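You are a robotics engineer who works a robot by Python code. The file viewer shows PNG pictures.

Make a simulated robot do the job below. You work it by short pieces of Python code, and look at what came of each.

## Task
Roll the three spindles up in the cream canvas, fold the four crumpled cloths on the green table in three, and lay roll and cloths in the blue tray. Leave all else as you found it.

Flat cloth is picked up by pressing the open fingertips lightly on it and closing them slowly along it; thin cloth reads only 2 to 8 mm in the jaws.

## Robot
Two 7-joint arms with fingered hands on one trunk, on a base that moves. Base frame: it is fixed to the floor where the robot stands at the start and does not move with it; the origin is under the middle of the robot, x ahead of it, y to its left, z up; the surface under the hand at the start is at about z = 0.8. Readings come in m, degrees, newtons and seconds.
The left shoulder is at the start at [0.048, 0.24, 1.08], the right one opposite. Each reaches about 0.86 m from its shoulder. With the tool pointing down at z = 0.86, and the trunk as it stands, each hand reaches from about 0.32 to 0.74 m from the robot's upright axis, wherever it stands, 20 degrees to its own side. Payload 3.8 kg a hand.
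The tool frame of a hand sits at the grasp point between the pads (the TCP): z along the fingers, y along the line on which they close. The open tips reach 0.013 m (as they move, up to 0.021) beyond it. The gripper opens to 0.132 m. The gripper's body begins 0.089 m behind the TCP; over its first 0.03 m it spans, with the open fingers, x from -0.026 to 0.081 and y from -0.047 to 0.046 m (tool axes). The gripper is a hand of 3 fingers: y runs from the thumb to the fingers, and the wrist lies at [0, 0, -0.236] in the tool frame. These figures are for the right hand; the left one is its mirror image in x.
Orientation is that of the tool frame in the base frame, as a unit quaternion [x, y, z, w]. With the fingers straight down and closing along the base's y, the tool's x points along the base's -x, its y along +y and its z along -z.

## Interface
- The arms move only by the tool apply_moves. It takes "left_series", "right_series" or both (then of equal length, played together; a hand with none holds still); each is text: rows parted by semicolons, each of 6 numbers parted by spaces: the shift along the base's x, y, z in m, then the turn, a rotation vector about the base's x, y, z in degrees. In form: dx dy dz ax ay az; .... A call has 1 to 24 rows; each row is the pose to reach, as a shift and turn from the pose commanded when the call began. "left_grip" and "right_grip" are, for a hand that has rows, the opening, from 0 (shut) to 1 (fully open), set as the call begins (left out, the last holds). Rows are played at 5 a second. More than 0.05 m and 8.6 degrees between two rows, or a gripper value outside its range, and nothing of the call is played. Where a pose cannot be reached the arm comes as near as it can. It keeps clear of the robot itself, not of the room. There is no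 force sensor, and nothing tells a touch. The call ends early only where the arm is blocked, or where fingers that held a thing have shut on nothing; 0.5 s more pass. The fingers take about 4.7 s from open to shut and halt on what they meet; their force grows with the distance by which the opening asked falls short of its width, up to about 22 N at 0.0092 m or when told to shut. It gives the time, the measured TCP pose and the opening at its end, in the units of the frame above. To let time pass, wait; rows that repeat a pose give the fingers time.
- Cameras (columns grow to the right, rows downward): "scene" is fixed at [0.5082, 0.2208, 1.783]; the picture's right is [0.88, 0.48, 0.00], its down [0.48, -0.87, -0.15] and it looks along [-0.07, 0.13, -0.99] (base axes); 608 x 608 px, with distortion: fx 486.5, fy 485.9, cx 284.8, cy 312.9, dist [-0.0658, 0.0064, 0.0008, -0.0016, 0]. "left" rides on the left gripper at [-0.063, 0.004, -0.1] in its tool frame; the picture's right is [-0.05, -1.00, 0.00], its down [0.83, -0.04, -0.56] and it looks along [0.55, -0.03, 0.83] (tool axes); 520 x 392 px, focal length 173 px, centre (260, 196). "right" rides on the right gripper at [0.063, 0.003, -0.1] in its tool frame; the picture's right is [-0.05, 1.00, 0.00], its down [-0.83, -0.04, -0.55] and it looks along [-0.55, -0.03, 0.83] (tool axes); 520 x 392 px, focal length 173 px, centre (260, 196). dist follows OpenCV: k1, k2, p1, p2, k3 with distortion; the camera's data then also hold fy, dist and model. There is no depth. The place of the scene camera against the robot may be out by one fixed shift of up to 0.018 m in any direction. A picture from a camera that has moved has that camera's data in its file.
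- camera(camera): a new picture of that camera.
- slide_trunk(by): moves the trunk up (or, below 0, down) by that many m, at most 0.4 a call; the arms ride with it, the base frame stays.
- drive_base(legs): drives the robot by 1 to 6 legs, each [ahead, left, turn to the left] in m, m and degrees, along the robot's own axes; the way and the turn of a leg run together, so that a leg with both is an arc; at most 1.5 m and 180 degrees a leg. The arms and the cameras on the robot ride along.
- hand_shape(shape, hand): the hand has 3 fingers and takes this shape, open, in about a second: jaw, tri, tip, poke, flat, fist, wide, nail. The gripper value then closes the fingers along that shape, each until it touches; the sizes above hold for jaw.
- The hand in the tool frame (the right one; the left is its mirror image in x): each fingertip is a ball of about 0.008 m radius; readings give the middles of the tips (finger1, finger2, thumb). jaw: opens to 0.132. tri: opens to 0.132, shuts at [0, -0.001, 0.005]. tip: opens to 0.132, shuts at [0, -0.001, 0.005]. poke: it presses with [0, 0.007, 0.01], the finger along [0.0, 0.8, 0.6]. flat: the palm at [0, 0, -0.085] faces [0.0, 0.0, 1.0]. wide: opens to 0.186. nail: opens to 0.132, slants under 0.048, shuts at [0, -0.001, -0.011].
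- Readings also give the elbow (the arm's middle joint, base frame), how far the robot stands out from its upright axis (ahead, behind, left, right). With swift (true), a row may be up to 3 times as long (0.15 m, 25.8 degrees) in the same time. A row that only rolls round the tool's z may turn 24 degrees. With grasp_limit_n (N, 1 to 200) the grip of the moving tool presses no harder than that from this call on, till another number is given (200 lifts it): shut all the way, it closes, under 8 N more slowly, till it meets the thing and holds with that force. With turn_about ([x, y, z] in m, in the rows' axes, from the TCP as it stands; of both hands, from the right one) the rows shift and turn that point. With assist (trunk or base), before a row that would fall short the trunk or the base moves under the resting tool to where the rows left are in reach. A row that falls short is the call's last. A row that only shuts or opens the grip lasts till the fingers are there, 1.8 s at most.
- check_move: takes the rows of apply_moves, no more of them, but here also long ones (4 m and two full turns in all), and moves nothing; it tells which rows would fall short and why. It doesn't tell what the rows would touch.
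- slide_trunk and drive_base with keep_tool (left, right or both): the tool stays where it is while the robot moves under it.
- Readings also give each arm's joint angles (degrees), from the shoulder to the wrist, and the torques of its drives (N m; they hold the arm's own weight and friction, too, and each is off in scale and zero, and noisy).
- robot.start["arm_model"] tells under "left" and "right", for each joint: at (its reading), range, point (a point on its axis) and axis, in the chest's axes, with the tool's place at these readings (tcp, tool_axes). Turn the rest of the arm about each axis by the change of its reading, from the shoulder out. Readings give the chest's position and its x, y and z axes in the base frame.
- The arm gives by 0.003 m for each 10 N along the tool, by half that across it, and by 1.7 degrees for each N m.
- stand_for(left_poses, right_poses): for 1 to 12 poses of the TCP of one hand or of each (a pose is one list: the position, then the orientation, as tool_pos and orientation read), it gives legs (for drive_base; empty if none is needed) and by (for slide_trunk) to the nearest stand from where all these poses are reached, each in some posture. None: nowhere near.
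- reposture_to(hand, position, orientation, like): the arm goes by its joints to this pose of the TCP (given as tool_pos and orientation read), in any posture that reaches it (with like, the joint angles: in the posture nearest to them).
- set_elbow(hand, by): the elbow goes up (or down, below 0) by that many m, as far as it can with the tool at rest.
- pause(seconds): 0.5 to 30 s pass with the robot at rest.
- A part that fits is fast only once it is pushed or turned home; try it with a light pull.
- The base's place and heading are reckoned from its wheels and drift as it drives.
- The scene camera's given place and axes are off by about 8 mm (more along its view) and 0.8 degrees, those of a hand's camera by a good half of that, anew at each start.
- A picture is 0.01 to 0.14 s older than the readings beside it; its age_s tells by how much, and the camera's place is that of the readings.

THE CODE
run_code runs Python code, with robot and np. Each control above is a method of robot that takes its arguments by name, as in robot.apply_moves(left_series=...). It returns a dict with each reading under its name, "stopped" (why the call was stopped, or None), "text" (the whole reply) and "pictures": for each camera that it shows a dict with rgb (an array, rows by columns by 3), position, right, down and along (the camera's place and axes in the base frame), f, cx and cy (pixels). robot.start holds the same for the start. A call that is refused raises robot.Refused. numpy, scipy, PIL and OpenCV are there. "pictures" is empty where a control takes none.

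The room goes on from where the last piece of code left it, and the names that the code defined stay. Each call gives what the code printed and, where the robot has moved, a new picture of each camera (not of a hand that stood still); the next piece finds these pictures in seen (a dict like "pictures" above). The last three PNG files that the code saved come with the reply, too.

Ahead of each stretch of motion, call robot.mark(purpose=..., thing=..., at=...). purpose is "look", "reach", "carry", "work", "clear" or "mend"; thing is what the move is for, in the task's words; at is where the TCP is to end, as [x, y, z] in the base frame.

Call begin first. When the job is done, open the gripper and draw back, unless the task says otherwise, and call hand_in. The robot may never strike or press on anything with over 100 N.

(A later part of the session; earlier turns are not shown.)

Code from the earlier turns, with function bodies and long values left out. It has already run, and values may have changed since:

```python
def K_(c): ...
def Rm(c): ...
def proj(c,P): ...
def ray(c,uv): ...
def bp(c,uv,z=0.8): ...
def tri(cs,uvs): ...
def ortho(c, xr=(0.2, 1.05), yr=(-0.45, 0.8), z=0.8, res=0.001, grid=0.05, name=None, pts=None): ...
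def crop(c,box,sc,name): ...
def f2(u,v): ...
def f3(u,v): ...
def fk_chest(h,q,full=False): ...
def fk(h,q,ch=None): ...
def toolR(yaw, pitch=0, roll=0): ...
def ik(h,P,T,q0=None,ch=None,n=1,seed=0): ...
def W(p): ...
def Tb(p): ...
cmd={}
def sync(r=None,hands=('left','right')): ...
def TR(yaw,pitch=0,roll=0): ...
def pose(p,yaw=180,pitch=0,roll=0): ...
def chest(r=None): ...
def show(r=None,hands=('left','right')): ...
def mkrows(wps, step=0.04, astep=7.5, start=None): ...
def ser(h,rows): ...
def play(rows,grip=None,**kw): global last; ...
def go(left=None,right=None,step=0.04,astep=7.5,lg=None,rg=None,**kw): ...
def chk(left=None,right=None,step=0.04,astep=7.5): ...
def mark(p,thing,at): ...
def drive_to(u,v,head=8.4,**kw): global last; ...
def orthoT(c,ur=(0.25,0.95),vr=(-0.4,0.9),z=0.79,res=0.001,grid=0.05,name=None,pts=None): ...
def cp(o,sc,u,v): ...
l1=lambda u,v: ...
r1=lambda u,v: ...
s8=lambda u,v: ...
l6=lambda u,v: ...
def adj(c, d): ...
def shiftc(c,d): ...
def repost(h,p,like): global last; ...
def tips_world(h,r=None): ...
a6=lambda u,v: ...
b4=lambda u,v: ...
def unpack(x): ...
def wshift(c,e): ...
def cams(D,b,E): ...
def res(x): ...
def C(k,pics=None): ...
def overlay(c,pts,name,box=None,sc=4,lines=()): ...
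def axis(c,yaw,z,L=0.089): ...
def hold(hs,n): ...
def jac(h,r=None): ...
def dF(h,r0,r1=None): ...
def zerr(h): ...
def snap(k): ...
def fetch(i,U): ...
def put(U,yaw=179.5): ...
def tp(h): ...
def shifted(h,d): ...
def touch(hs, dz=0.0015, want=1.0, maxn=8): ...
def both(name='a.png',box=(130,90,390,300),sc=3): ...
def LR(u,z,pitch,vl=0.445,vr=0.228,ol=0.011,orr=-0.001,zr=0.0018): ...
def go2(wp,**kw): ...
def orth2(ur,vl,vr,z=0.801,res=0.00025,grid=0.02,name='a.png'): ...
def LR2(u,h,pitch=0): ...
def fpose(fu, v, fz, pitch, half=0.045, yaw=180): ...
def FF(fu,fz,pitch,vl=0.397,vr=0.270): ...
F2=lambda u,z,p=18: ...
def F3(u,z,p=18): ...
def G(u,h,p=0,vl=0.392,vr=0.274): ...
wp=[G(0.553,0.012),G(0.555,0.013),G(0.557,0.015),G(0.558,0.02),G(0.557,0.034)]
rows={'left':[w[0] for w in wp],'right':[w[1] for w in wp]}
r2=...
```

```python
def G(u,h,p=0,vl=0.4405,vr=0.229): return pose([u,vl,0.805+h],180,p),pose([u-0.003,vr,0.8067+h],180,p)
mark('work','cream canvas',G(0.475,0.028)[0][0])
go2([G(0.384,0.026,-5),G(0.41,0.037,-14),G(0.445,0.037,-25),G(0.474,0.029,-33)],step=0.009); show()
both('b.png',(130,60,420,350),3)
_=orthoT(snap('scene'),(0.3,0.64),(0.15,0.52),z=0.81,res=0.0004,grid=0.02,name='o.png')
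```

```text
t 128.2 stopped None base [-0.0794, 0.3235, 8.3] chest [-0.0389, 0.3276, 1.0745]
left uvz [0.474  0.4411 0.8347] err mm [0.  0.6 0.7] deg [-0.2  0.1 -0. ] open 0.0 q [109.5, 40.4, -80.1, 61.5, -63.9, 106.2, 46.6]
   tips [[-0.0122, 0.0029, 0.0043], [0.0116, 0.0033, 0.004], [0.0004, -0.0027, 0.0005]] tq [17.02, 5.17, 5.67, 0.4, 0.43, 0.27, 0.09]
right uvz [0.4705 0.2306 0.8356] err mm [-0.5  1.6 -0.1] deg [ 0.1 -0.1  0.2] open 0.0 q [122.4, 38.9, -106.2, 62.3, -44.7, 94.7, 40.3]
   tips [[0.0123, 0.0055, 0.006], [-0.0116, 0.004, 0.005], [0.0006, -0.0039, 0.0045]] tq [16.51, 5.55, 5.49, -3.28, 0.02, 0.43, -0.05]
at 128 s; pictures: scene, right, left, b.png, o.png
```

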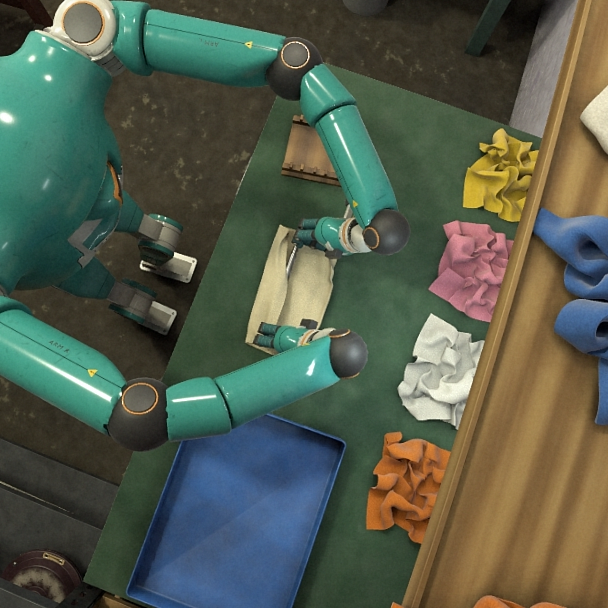

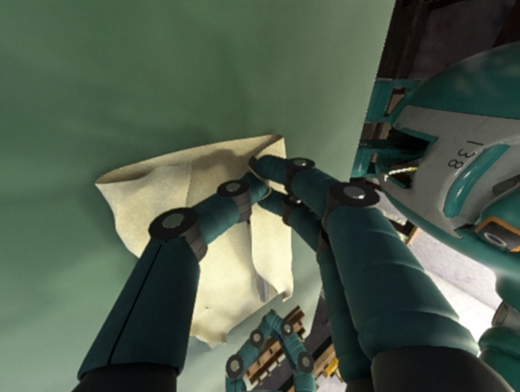

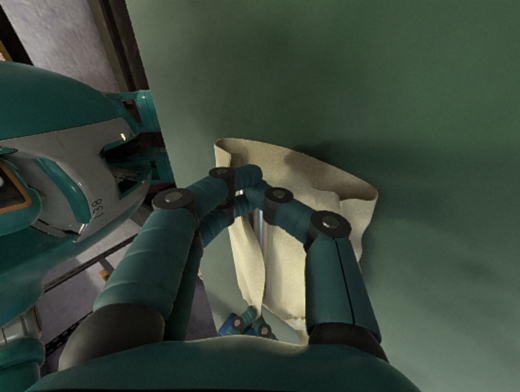

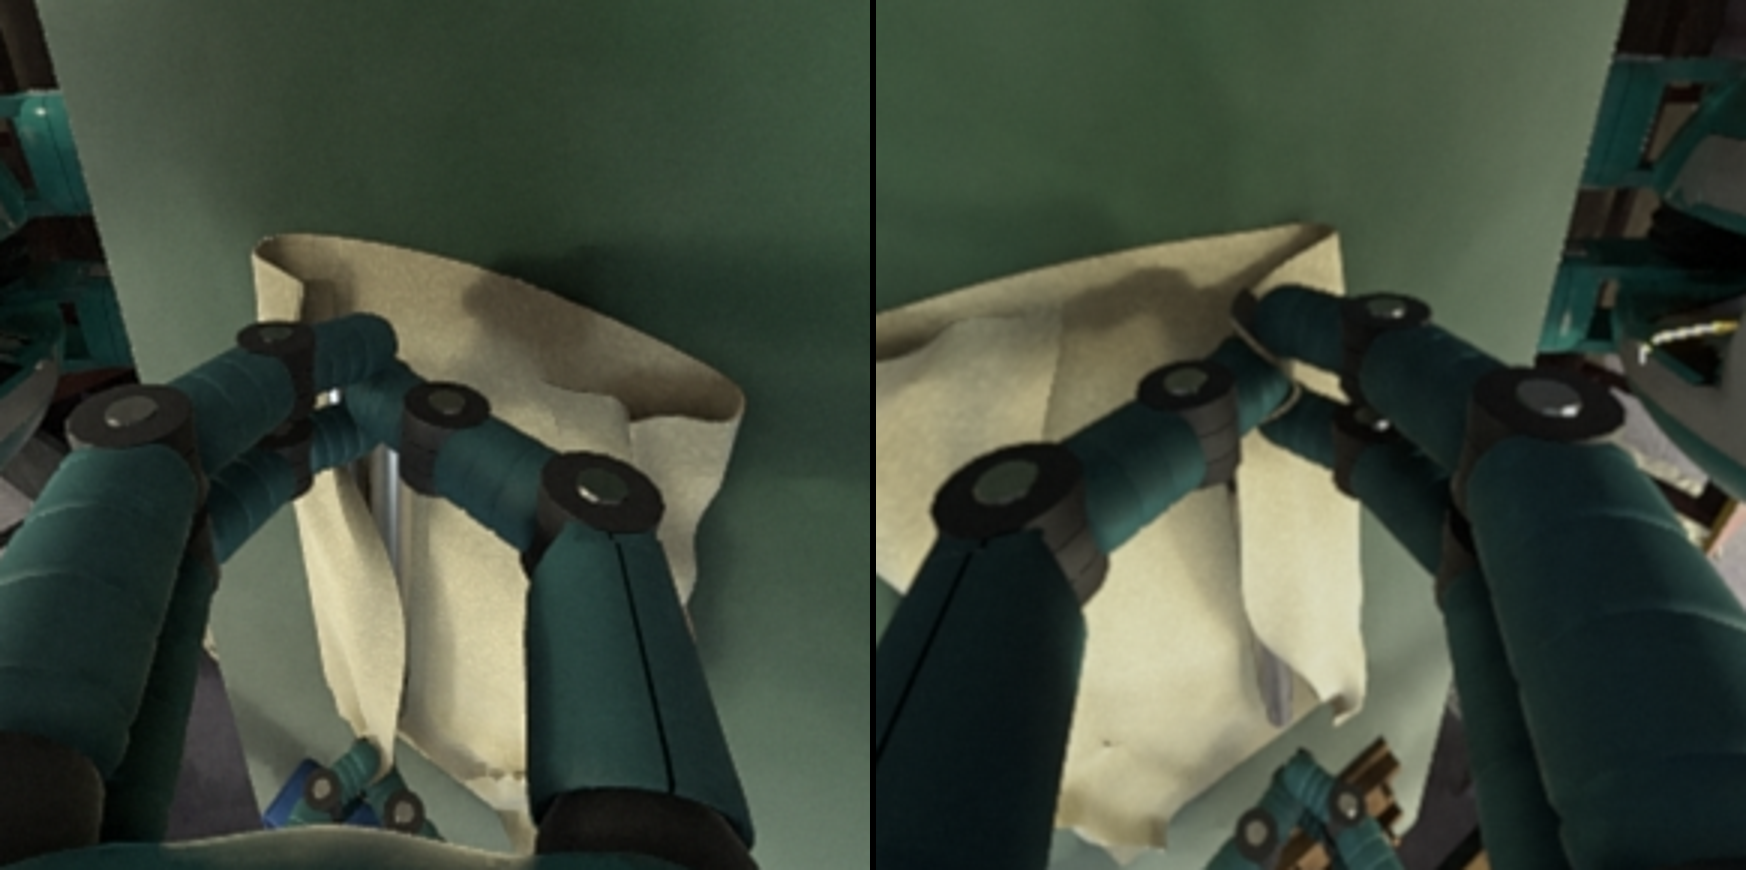

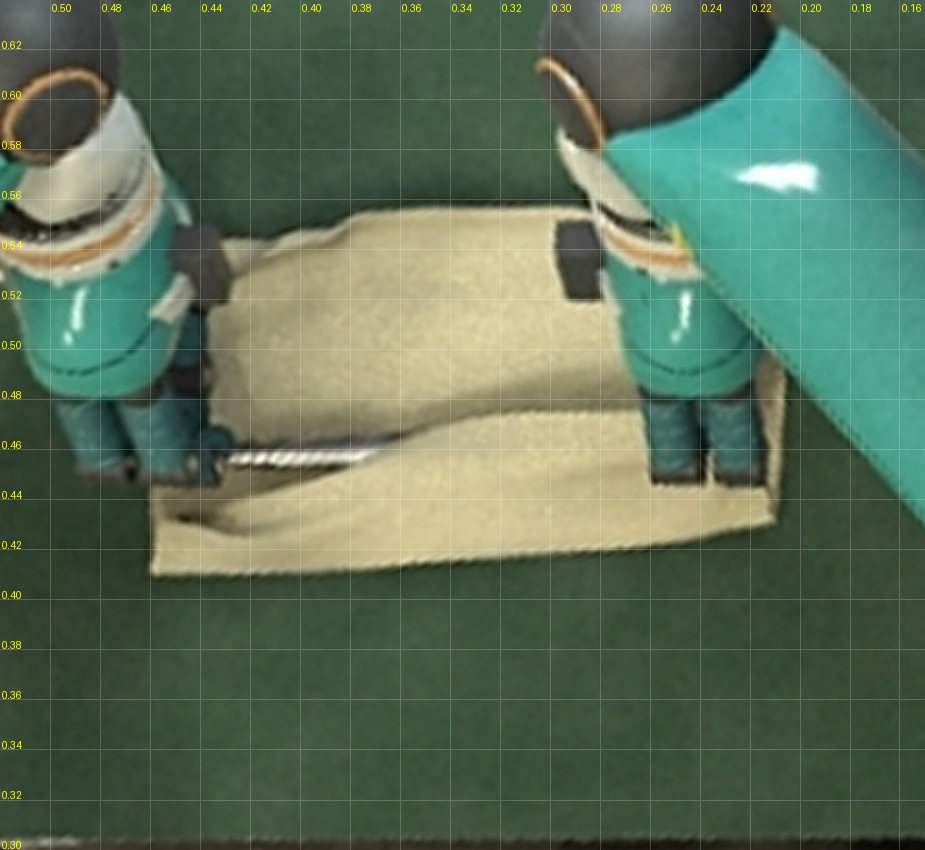

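```python
cl,cr,cs_=snap('left'),snap('right'),snap('scene')
crop(cl,(200,125,290,260),8,'a.png'); crop(cr,(235,250,315,330),10,'b.png'); crop(cs_,(262,215,322,285),14,'c.png')
P,e=tri([cl,cr],[cp((130,60),3,302,283),cp((130,60),3,1338-876,722)]); print(Tb(P),e)
```

```text
[0.43354478 0.45334214 0.81673024] [array([-4.5,  0.1]), array([-2.5, -0.4])]
at 128 s; pictures: a.png, b.png, c.png
```

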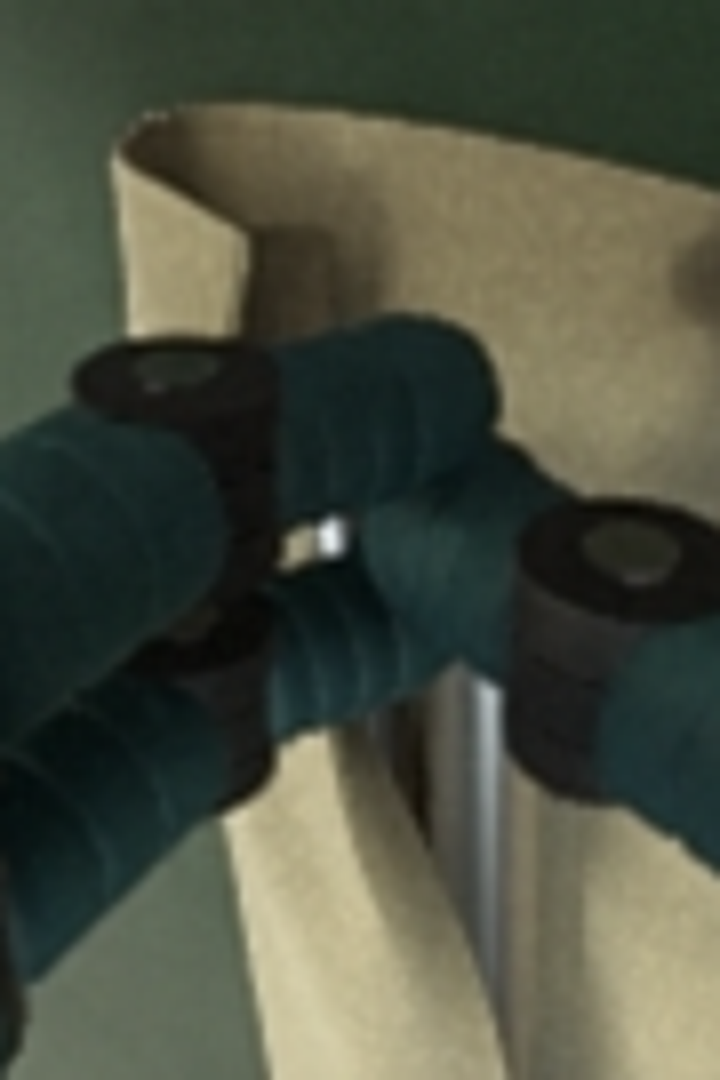

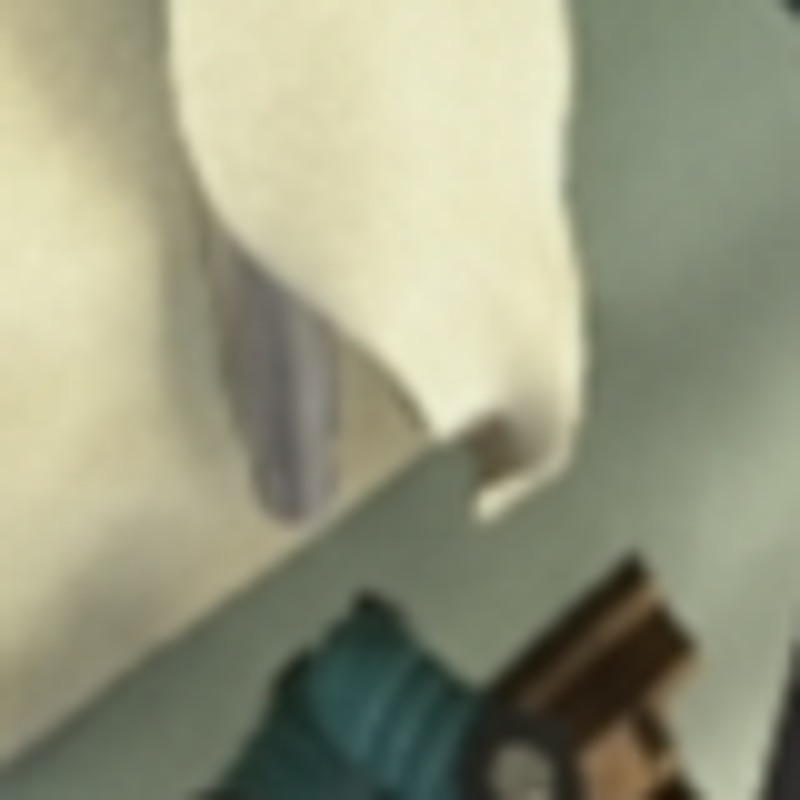

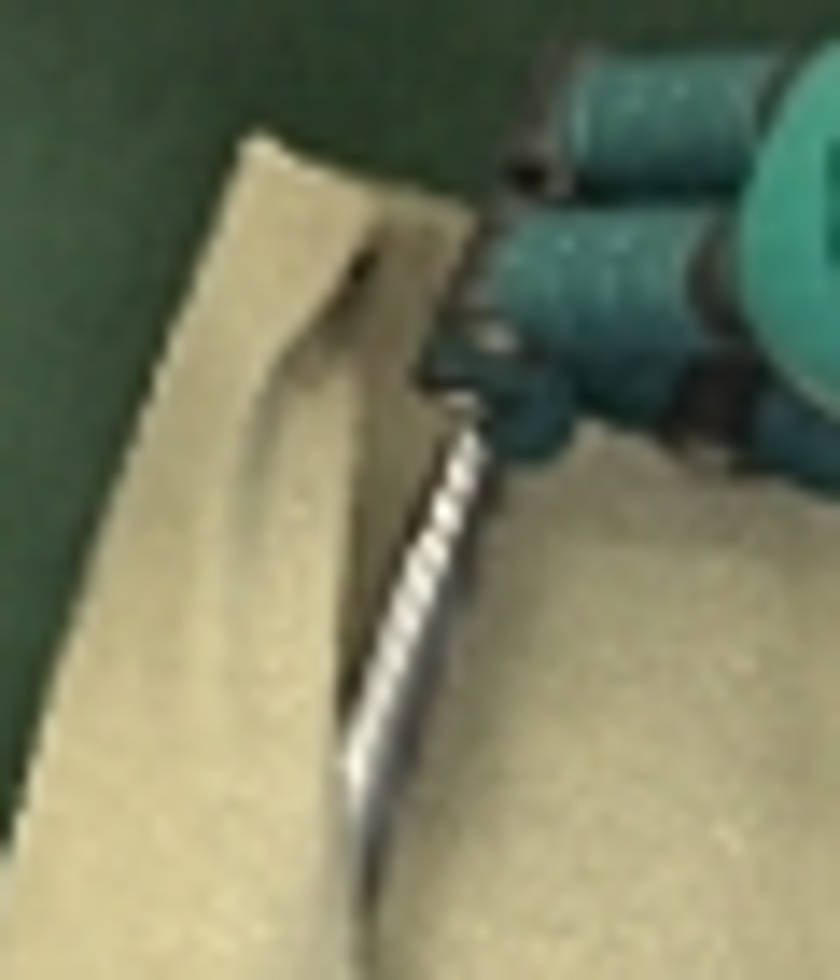

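```python
mark('mend','cream canvas',W([0.455,0.395,0.8265]))
go(left=[pose([0.466,0.43,0.848],180,-22),pose([0.438,0.398,0.845],180,-4),pose([0.433,0.395,0.8305],180,0)],step=[0.015,0.015,0.007])
touch(['left'],want=1.3,maxn=4)
z=cmd['left'][0][2]
go(left=[pose([0.457,0.395,z])],right=[pose([0.478,0.229,0.832],180,-33)],step=0.006); show()
both('b.png',(130,60,420,350),3)
_=orthoT(snap('scene'),(0.3,0.64),(0.15,0.52),z=0.81,res=0.0004,grid=0.02,name='o.png')
```

```text
{'left': (np.float64(0.829), np.float64(-0.0))}
{'left': (np.float64(0.8275), np.float64(1.4))}
t 132.5 stopped None base [-0.0794, 0.3235, 8.3] chest [-0.039, 0.3276, 1.0745]
left uvz [0.4569 0.3957 0.8291] err mm [-0.1  0.7  1.6] deg [0.  0.2 0. ] open 0.0 q [112.6, 50.3, -80.8, 102.1, -87.1, 82.9, 76.3]
   tips [[-0.0121, 0.0015, 0.0049], [0.0124, 0.0042, 0.005], [-0.0003, 0.0018, 0.0024]] tq [13.74, 3.37, 5.77, -0.13, -0.13, -0.23, 0.07]
right uvz [0.4779 0.2303 0.8321] err mm [-0.1  1.3  0.1] deg [-0.1  0.2  0.2] open 0.0 q [121.6, 37.2, -106.2, 58.6, -44.9, 96.1, 38.8]
   tips [[0.0123, 0.0055, 0.006], [-0.0116, 0.004, 0.005], [0.0006, -0.0039, 0.0045]] tq [16.27, 5.31, 5.07, -3.16, 0.06, 0.58, -0.05]
at 133 s; pictures: scene, right, left, b.png, o.png
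```

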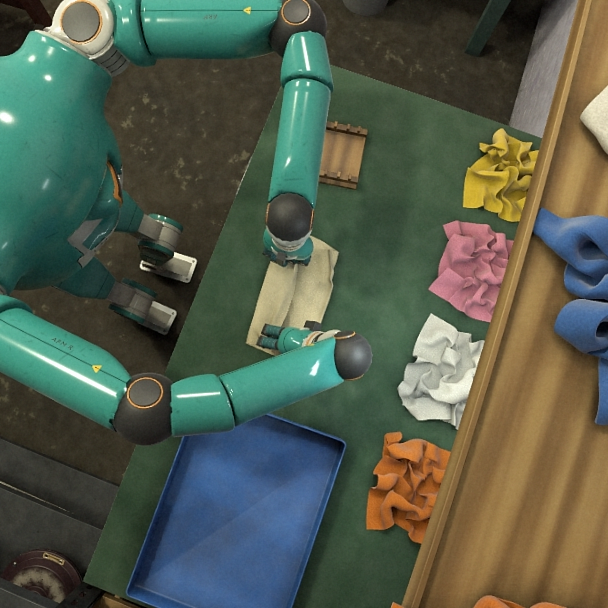

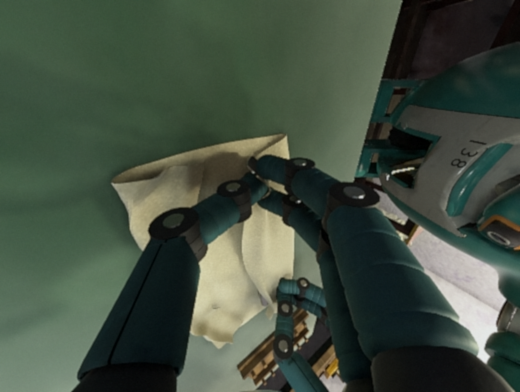

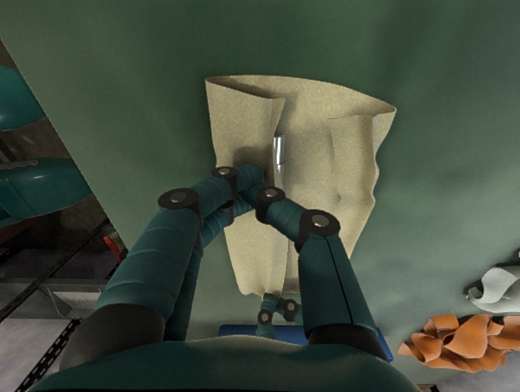

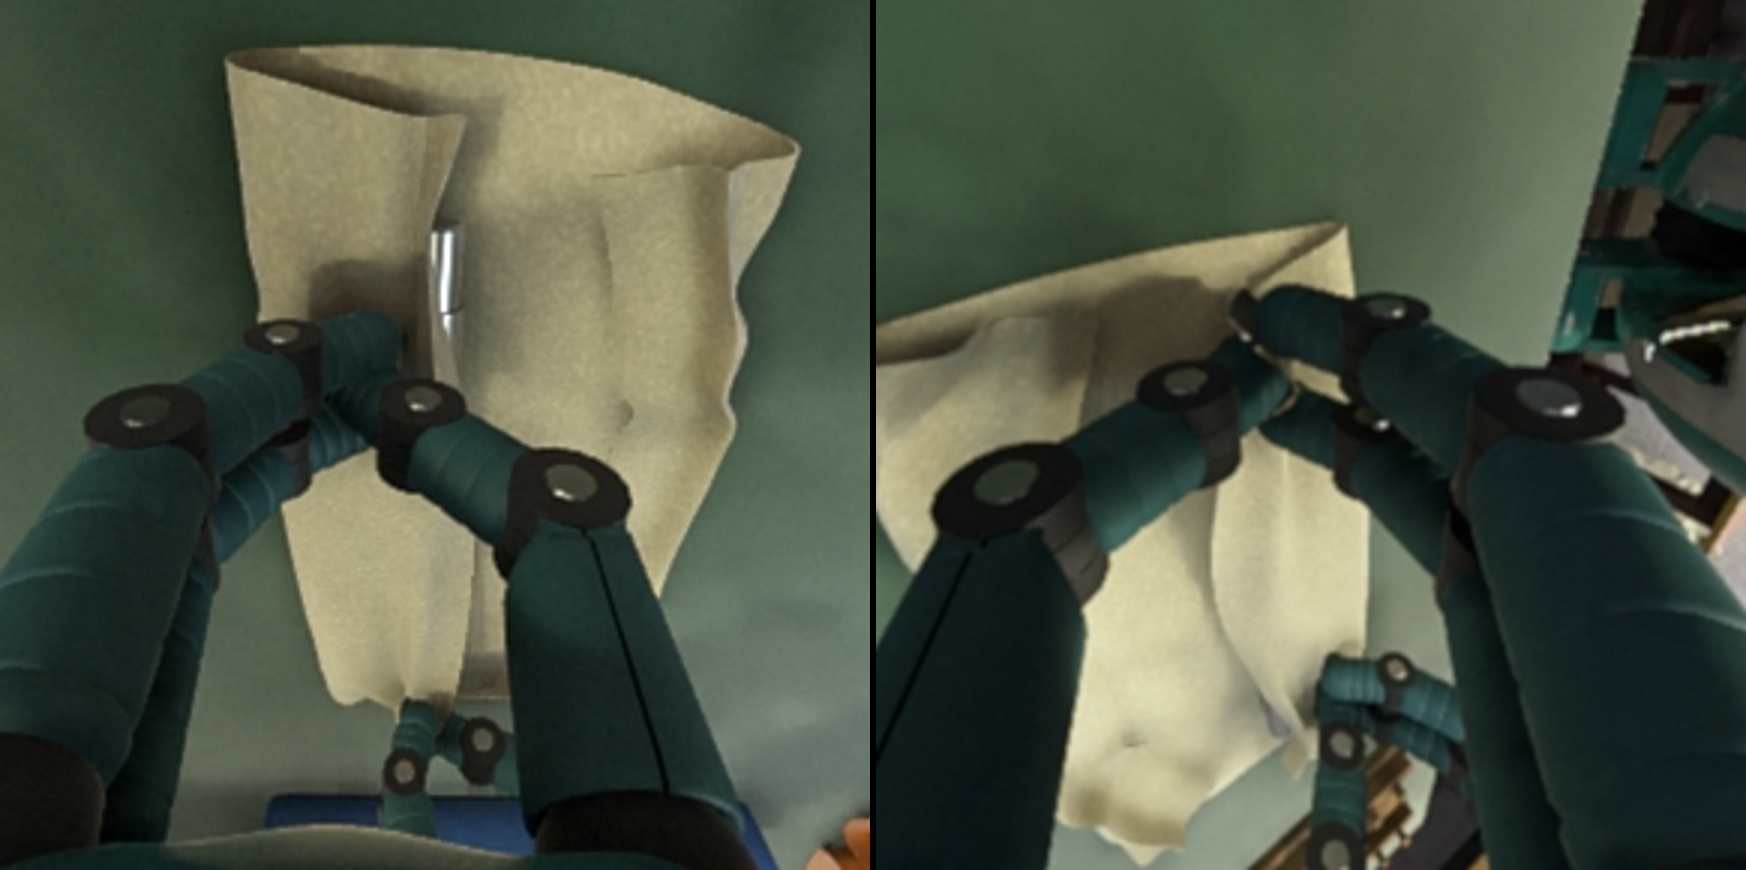

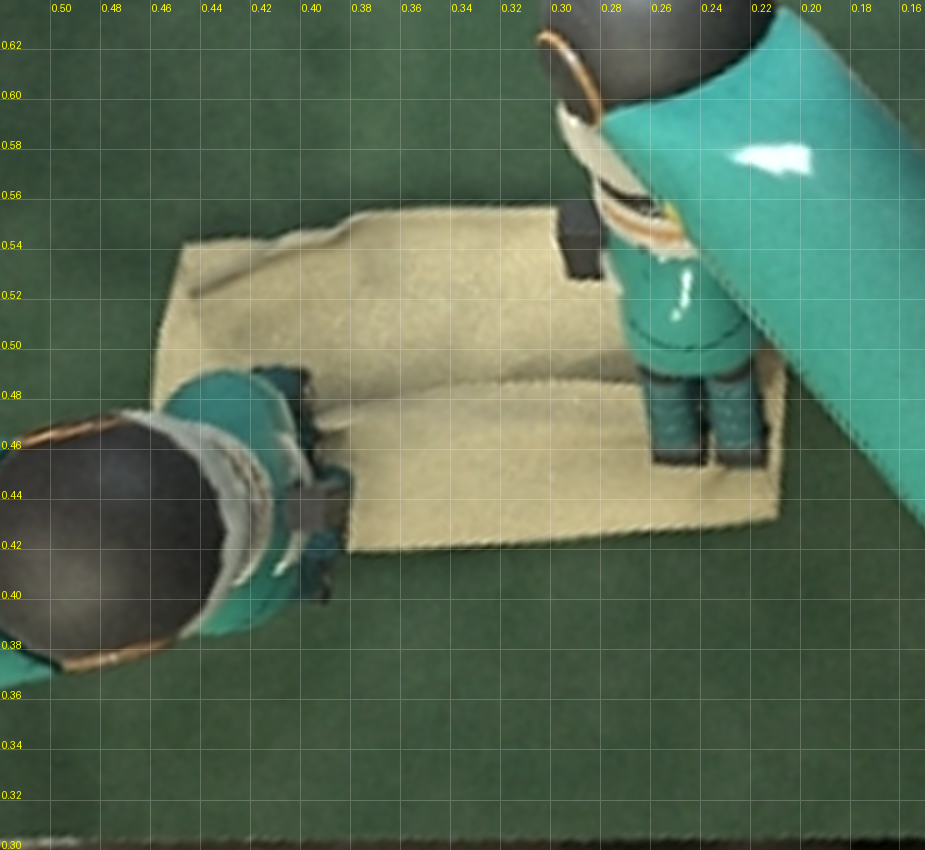

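```python
cl,cr,cs_=snap('left'),snap('right'),snap('scene')
crop(cl,(300,90,410,240),7,'a.png'); crop(cr,(100,140,250,350),5,'b.png'); crop(cs_,(290,230,350,300),14,'c.png')
```

```text
at 133 s; pictures: a.png, b.png, c.png
```

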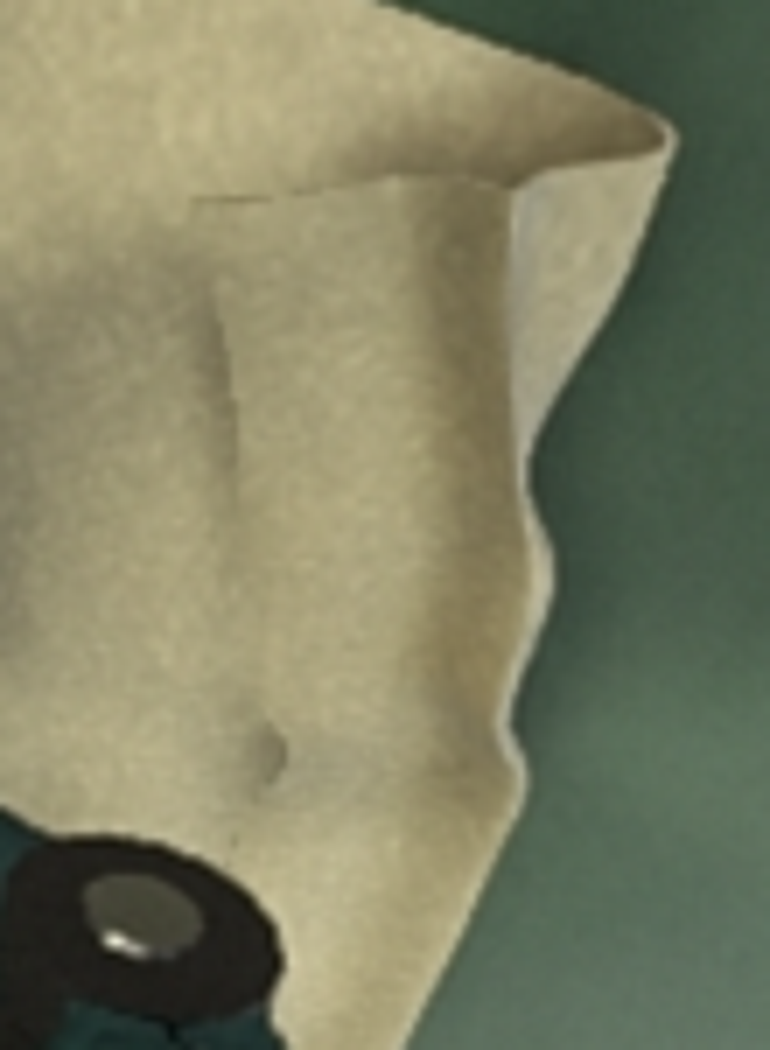

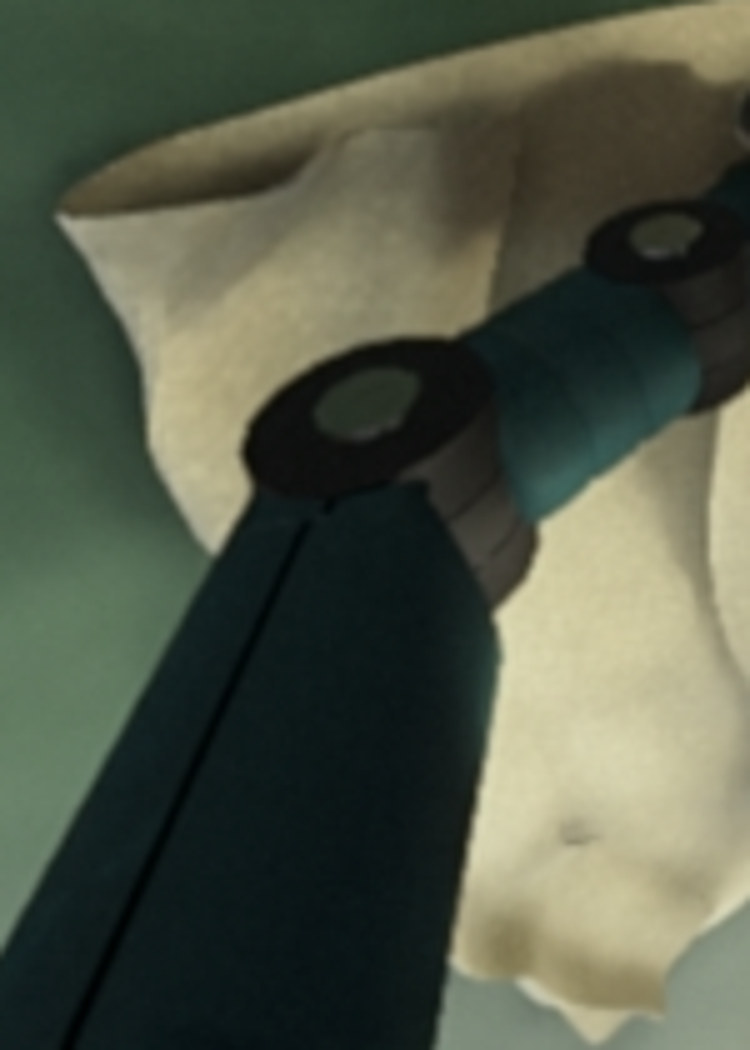

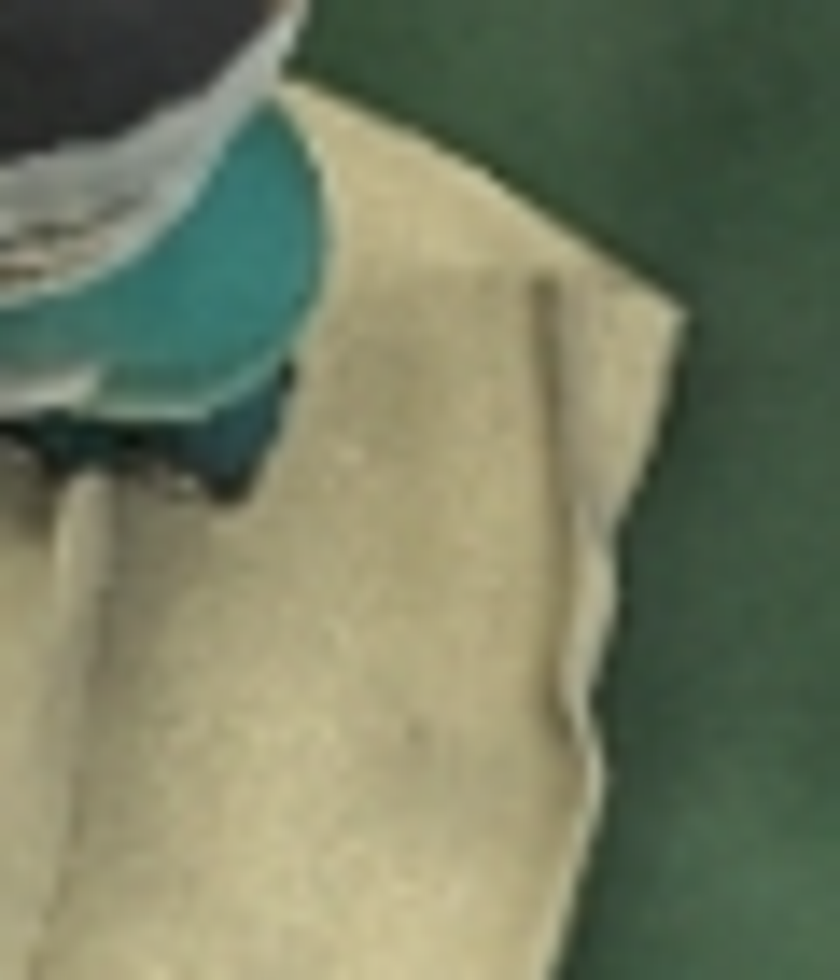

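```python
print(Tb(bp(cl,[cp((300,90),7,192,203),cp((300,90),7,238,450),cp((300,90),7,285,755)],0.802)).round(3), Tb(bp(cr,[cp((100,140),5,520,135),cp((100,140),5,490,320),cp((100,140),5,575,835)],0.803)).round(3))
mark('clear','cream canvas',W([0.50,0.229,0.845]))
a=pose([0.480,0.229,0.830],180,-32)
play({'left':[pose([0.457,0.395,0.831]),pose([0.457,0.395,0.837]),pose([0.459,0.395,0.843]),pose([0.464,0.395,0.846])],'right':[a,a,pose([0.484,0.229,0.830],180,-29),pose([0.492,0.229,0.832],180,-24)]},{'left':0.23,'right':0.23})
def F4(u,z,p=20,vl=0.398,vr=0.268): return fpose(u,vl,z,p,0.0235),fpose(u-0.005,vr,z+0.0017,p,0.0235)
mark('reach','cream canvas',F4(0.518,0.808)[0][0])
go2([(pose([0.495,0.396,0.85],180,6),pose([0.512,0.24,0.846],180,-6)),F4(0.518,0.832,18)],step=0.015); show()
orth2((0.41,0.61),(0.30,0.49),(0.18,0.37),z=0.802,grid=0.02)
```

```text
[[0.506 0.441 0.802]
 [0.517 0.416 0.802]
 [0.534 0.377 0.802]] [[0.501 0.22  0.803]
 [0.512 0.245 0.803]
 [0.528 0.38  0.803]]
t 135.7 stopped None base [-0.0794, 0.3235, 8.3] chest [-0.0386, 0.3273, 1.0742]
left uvz [0.5386 0.3984 0.8439] err mm [-0.2  0.4 -0.1] deg [ 0.1  0.1 -0. ] open 0.0303 q [115.4, 50.7, -84.0, 100.5, -102.9, 76.7, 77.9]
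   tips [[-0.0119, 0.0231, 0.005], [0.0125, 0.0227, 0.0052], [0.0001, -0.0246, 0.0043]] tq [15.91, 3.66, 6.69, -0.69, -0.19, -0.01, 0.02]
right uvz [0.5339 0.2688 0.8453] err mm [ 0.1  0.8 -0.4] deg [ 0.   0.2 -0.2] open 0.0311 q [140.8, 45.1, -118.6, 100.5, -85.6, 52.0, 81.5]
   tips [[0.0109, 0.0236, 0.0044], [-0.0121, 0.0243, 0.0051], [0.0007, -0.0243, 0.0049]] tq [14.18, 2.66, 5.86, -3.21, -0.4, 0.05, -0.07]
at 136 s; pictures: scene, right, left, a.png
```

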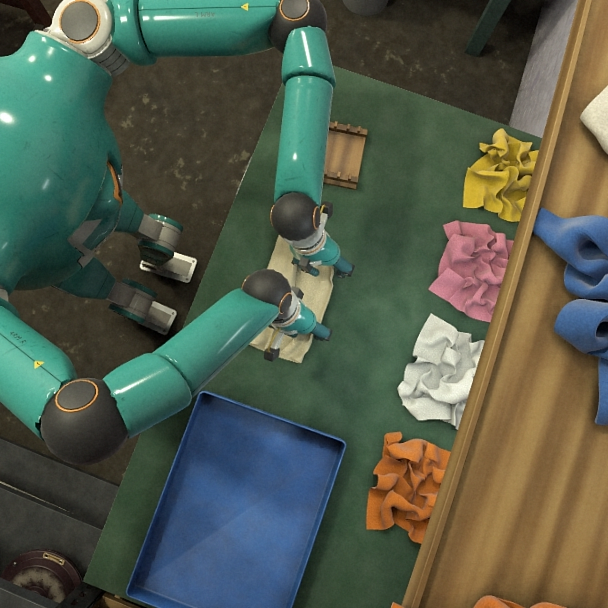

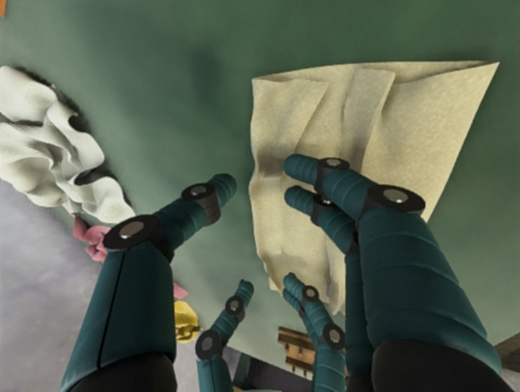

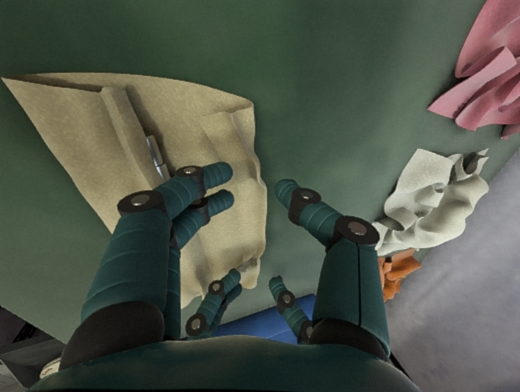

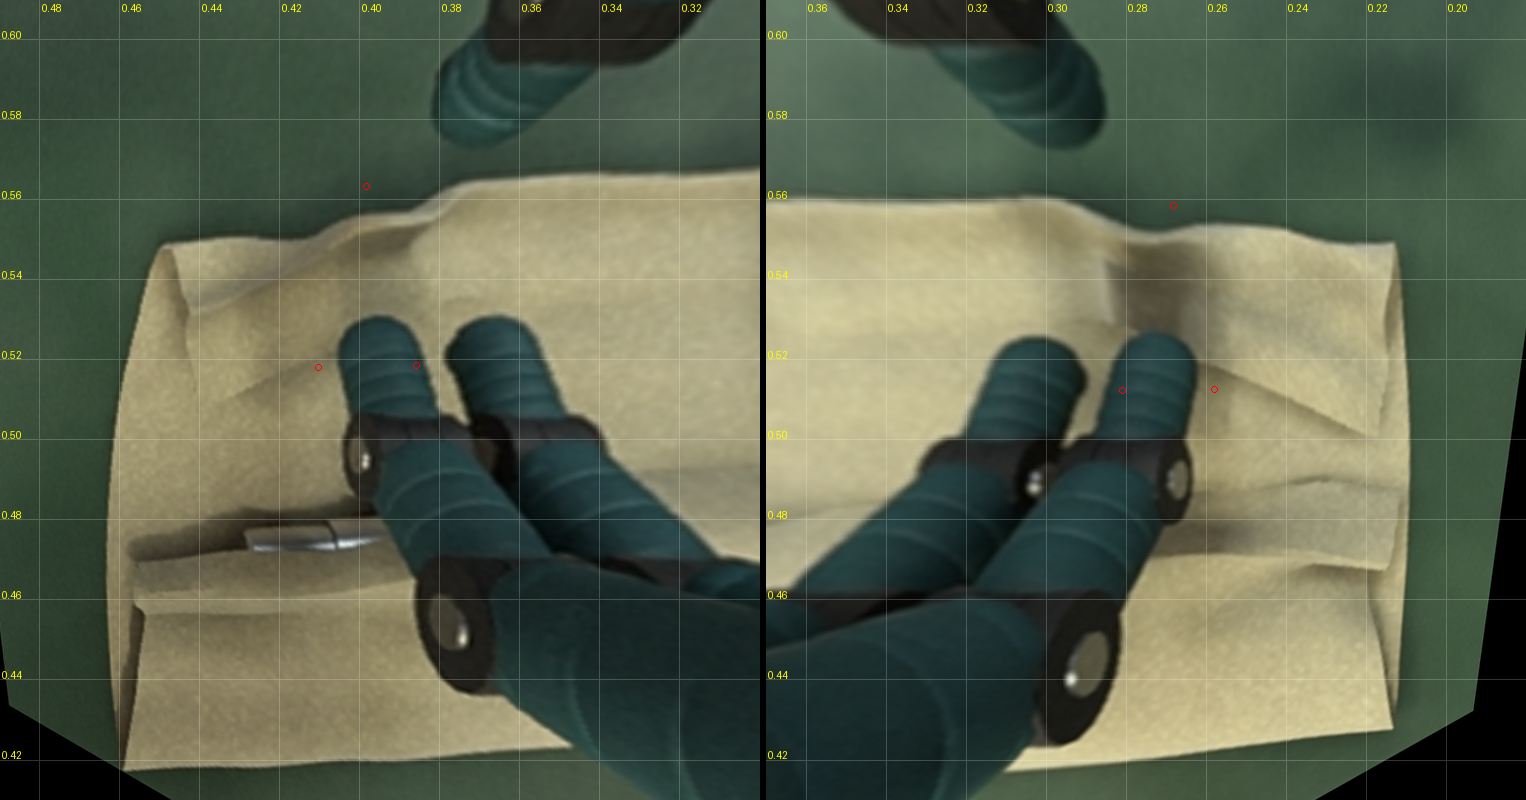

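```python
def F4(u,z,p=20): return fpose(u,0.412,z,p,0.0235),fpose(u-0.003,0.252,z+0.0015,p,0.0235)
mark('work','cream canvas',F4(0.605,0.808)[0][0])
go2([F4(0.529,0.82),F4(0.529,0.8085)],step=[0.012,0.006]); print(zerr('left'),zerr('right'))
touch(['left','right'],dz=0.001,want=1.1,maxn=3)
go(left=[shifted('left',[0.075,0,-0.0004])],right=[shifted('right',[0.075,0,-0.0004])],step=0.008); show()
orth2((0.44,0.66),(0.30,0.49),(0.18,0.37),z=0.802,grid=0.02)
both('b.png',(130,60,420,350),3)
```

```text
0.664063527917258 0.26406352791741305
{'left': (np.float64(0.8202), np.float64(1.4)), 'right': (np.float64(0.8217), np.float64(1.1))}
{'left': (np.float64(0.8202), np.float64(1.1)), 'right': (np.float64(0.8207), np.float64(1.4))}
{'left': (np.float64(0.8192), np.float64(2.2)), 'right': (np.float64(0.8207), np.float64(1.6))}
t 140.8 stopped None base [-0.0794, 0.3235, 8.3] chest [-0.0396, 0.3277, 1.0735]
left uvz [0.6229 0.4127 0.8214] err mm [-1.5  0.7  2.6] deg [-0.1 -0.  -0.1] open 0.0303 q [112.3, 45.4, -83.7, 80.6, -104.0, 71.2, 63.7]
   tips [[-0.0119, 0.0231, 0.005], [0.0116, 0.0234, 0.0049], [0.0001, -0.0246, 0.0043]] tq [15.07, 4.29, 5.18, -0.37, -0.5, -0.47, 0.07]
right uvz [0.6206 0.2527 0.822 ] err mm [-0.8  0.7  1.7] deg [-0.2 -0.1 -0.1] open 0.03 q [132.7, 41.2, -117.5, 80.7, -82.4, 50.4, 66.3]
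   tips [[0.0122, 0.0226, 0.0051], [-0.0126, 0.0222, 0.0053], [0.0007, -0.0243, 0.0049]] tq [13.79, 3.09, 4.65, -3.91, -0.32, -0.15, -0.12]
at 141 s; pictures: scene, right, left, a.png, b.png
```

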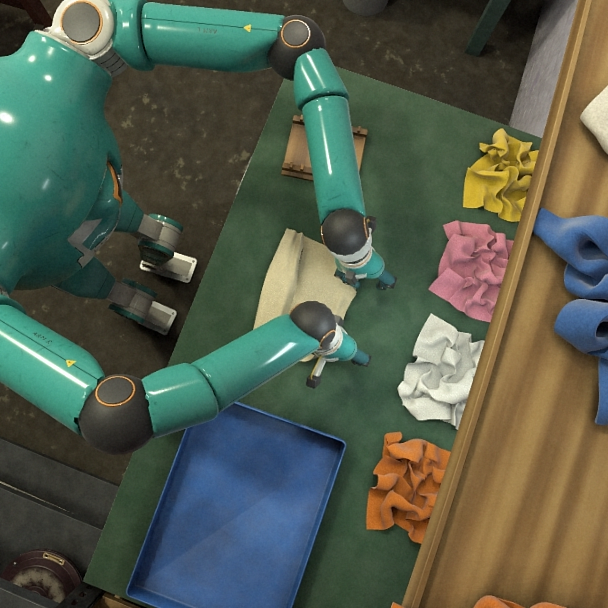

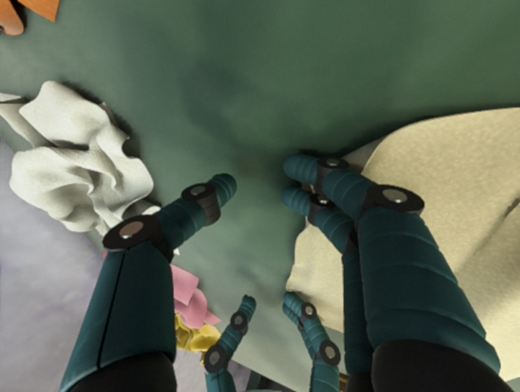

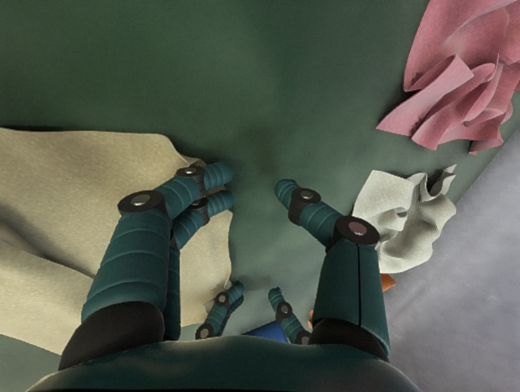

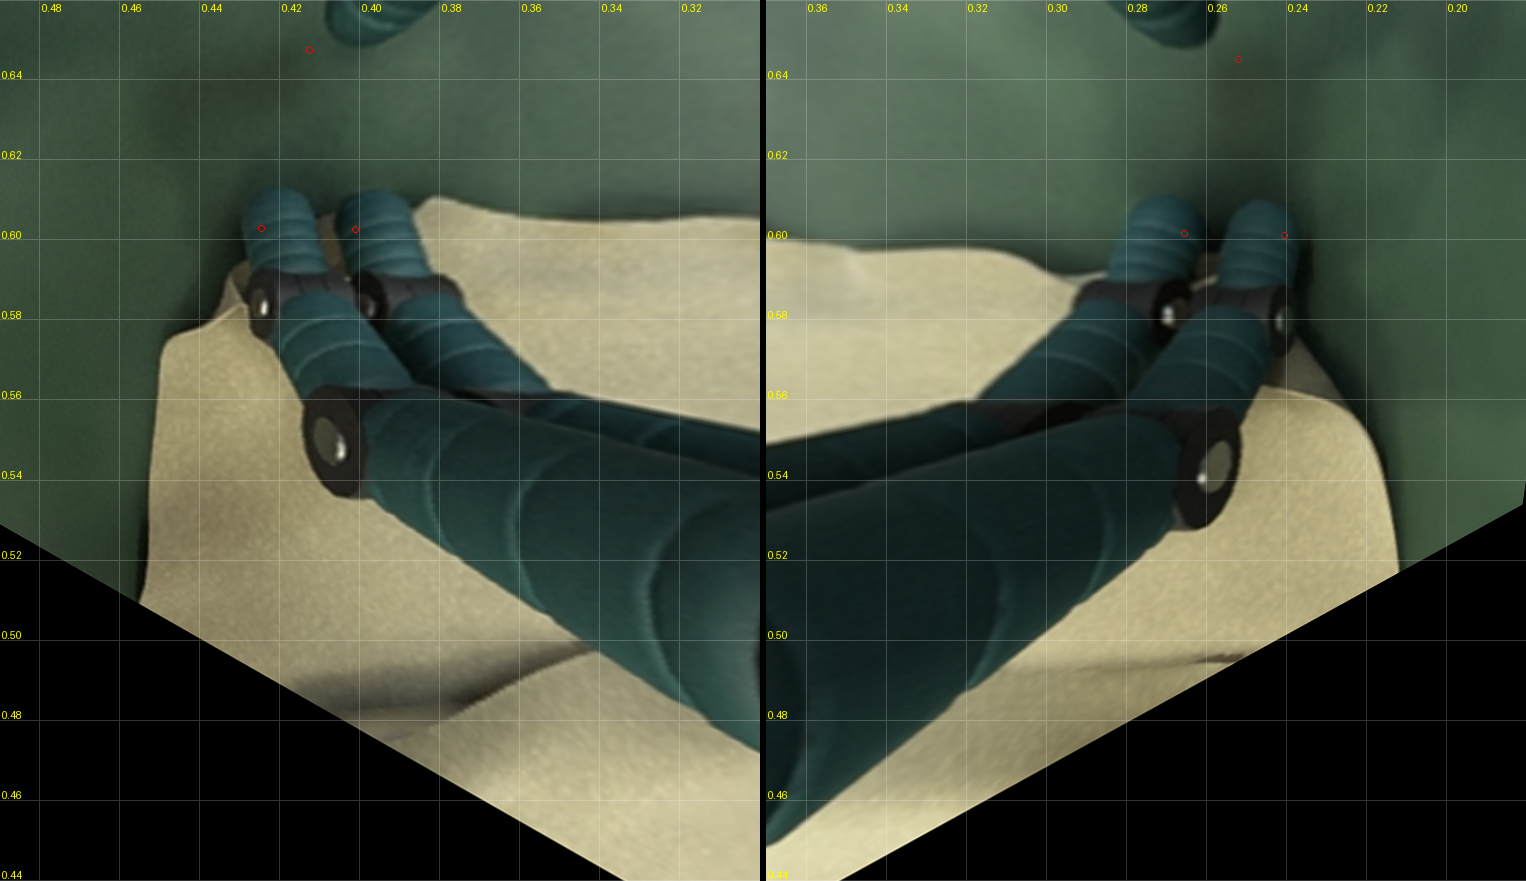

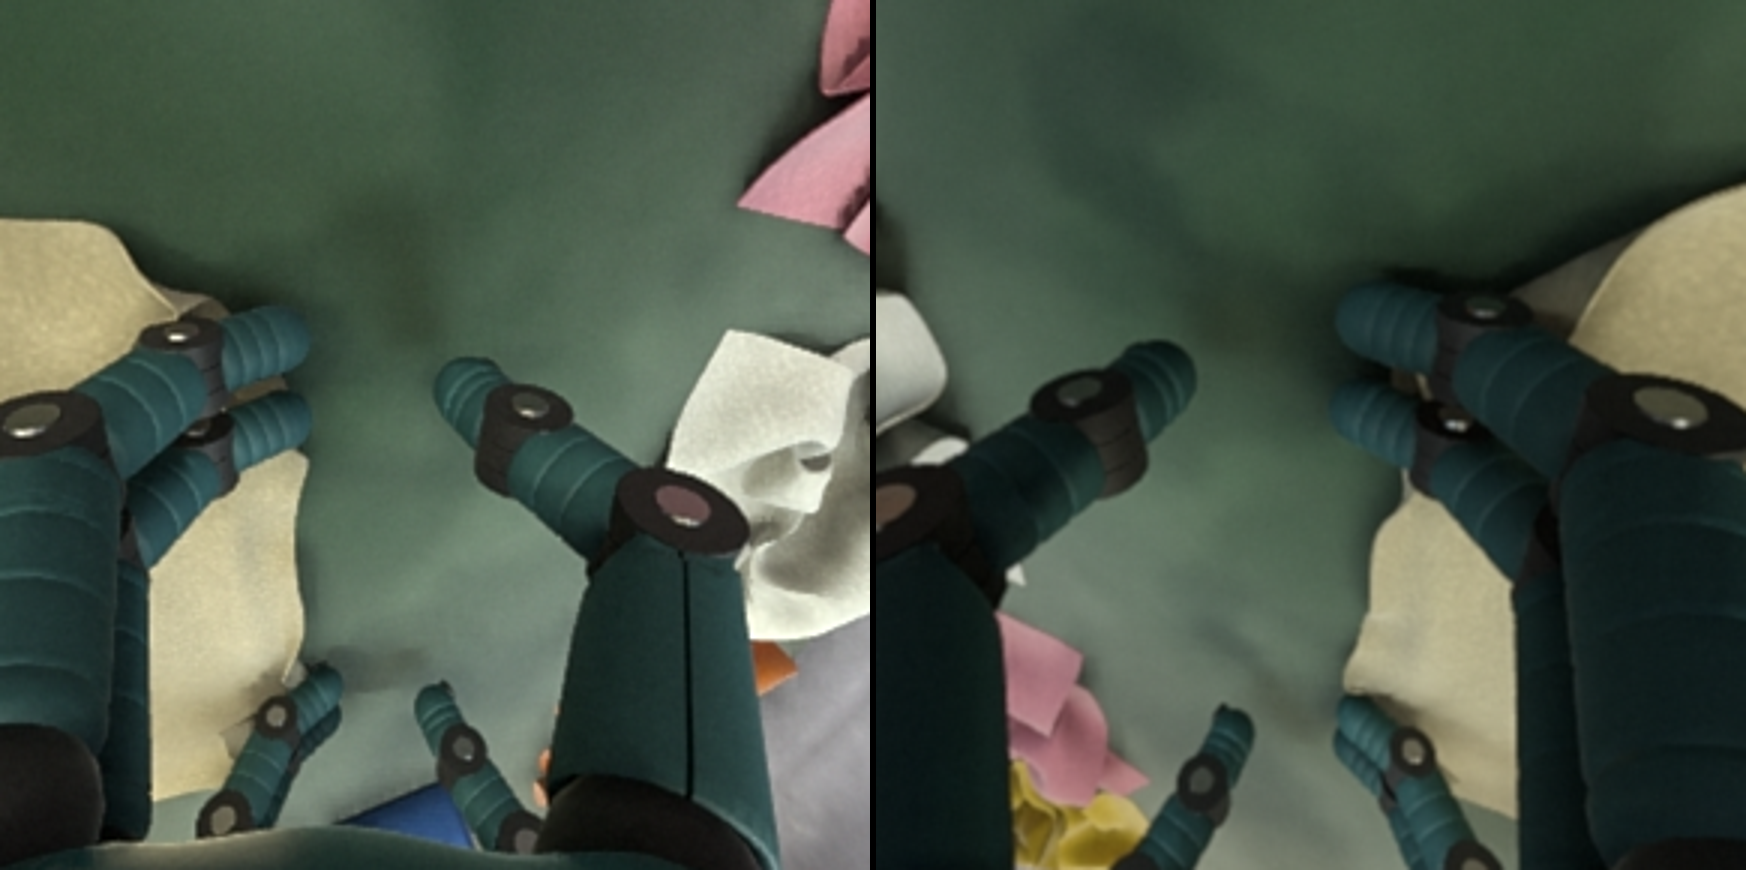

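```python
mark('reach','cream canvas',W([0.575,0.40,0.845]))
go(left=[shifted('left',[0.004,0,0.014]),pose([0.605,0.408,0.852],180,11),pose([0.575,0.405,0.85],180,0)],right=[shifted('right',[0.004,0,0.014]),pose([0.602,0.256,0.854],180,11),pose([0.568,0.26,0.852],180,0)],step=[0.008,0.015,0.015]); show()
orth2((0.40,0.64),(0.30,0.49),(0.18,0.37),z=0.802,grid=0.02)
both('b.png',(100,60,420,350),2)
_=orthoT(snap('scene'),(0.3,0.64),(0.15,0.52),z=0.81,res=0.0004,grid=0.02,name='o.png')
```

```text
t 142.7 stopped None base [-0.0794, 0.3235, 8.3] chest [-0.0392, 0.3275, 1.074]
left uvz [0.5748 0.4049 0.8506] err mm [-0.2 -0.1  0.6] deg [-0.  -0.2 -0.1] open 0.0311 q [115.6, 41.7, -80.7, 70.1, -84.2, 86.2, 53.3]
   tips [[-0.0119, 0.0231, 0.005], [0.0116, 0.0234, 0.0049], [0.0001, -0.0246, 0.0043]] tq [18.26, 4.6, 5.85, -0.36, -0.06, 0.01, 0.05]
right uvz [0.5671 0.261  0.8527] err mm [-0.9  1.   0.7] deg [-0.1  0.1  0.1] open 0.0314 q [131.4, 40.3, -109.1, 71.5, -62.3, 70.9, 50.2]
   tips [[0.0124, 0.023, 0.0043], [-0.0114, 0.0243, 0.0045], [0.0007, -0.0243, 0.0049]] tq [15.66, 4.07, 6.15, -3.79, -0.12, 0.16, -0.16]
at 143 s; pictures: scene, right, left, a.png, b.png, o.png
```

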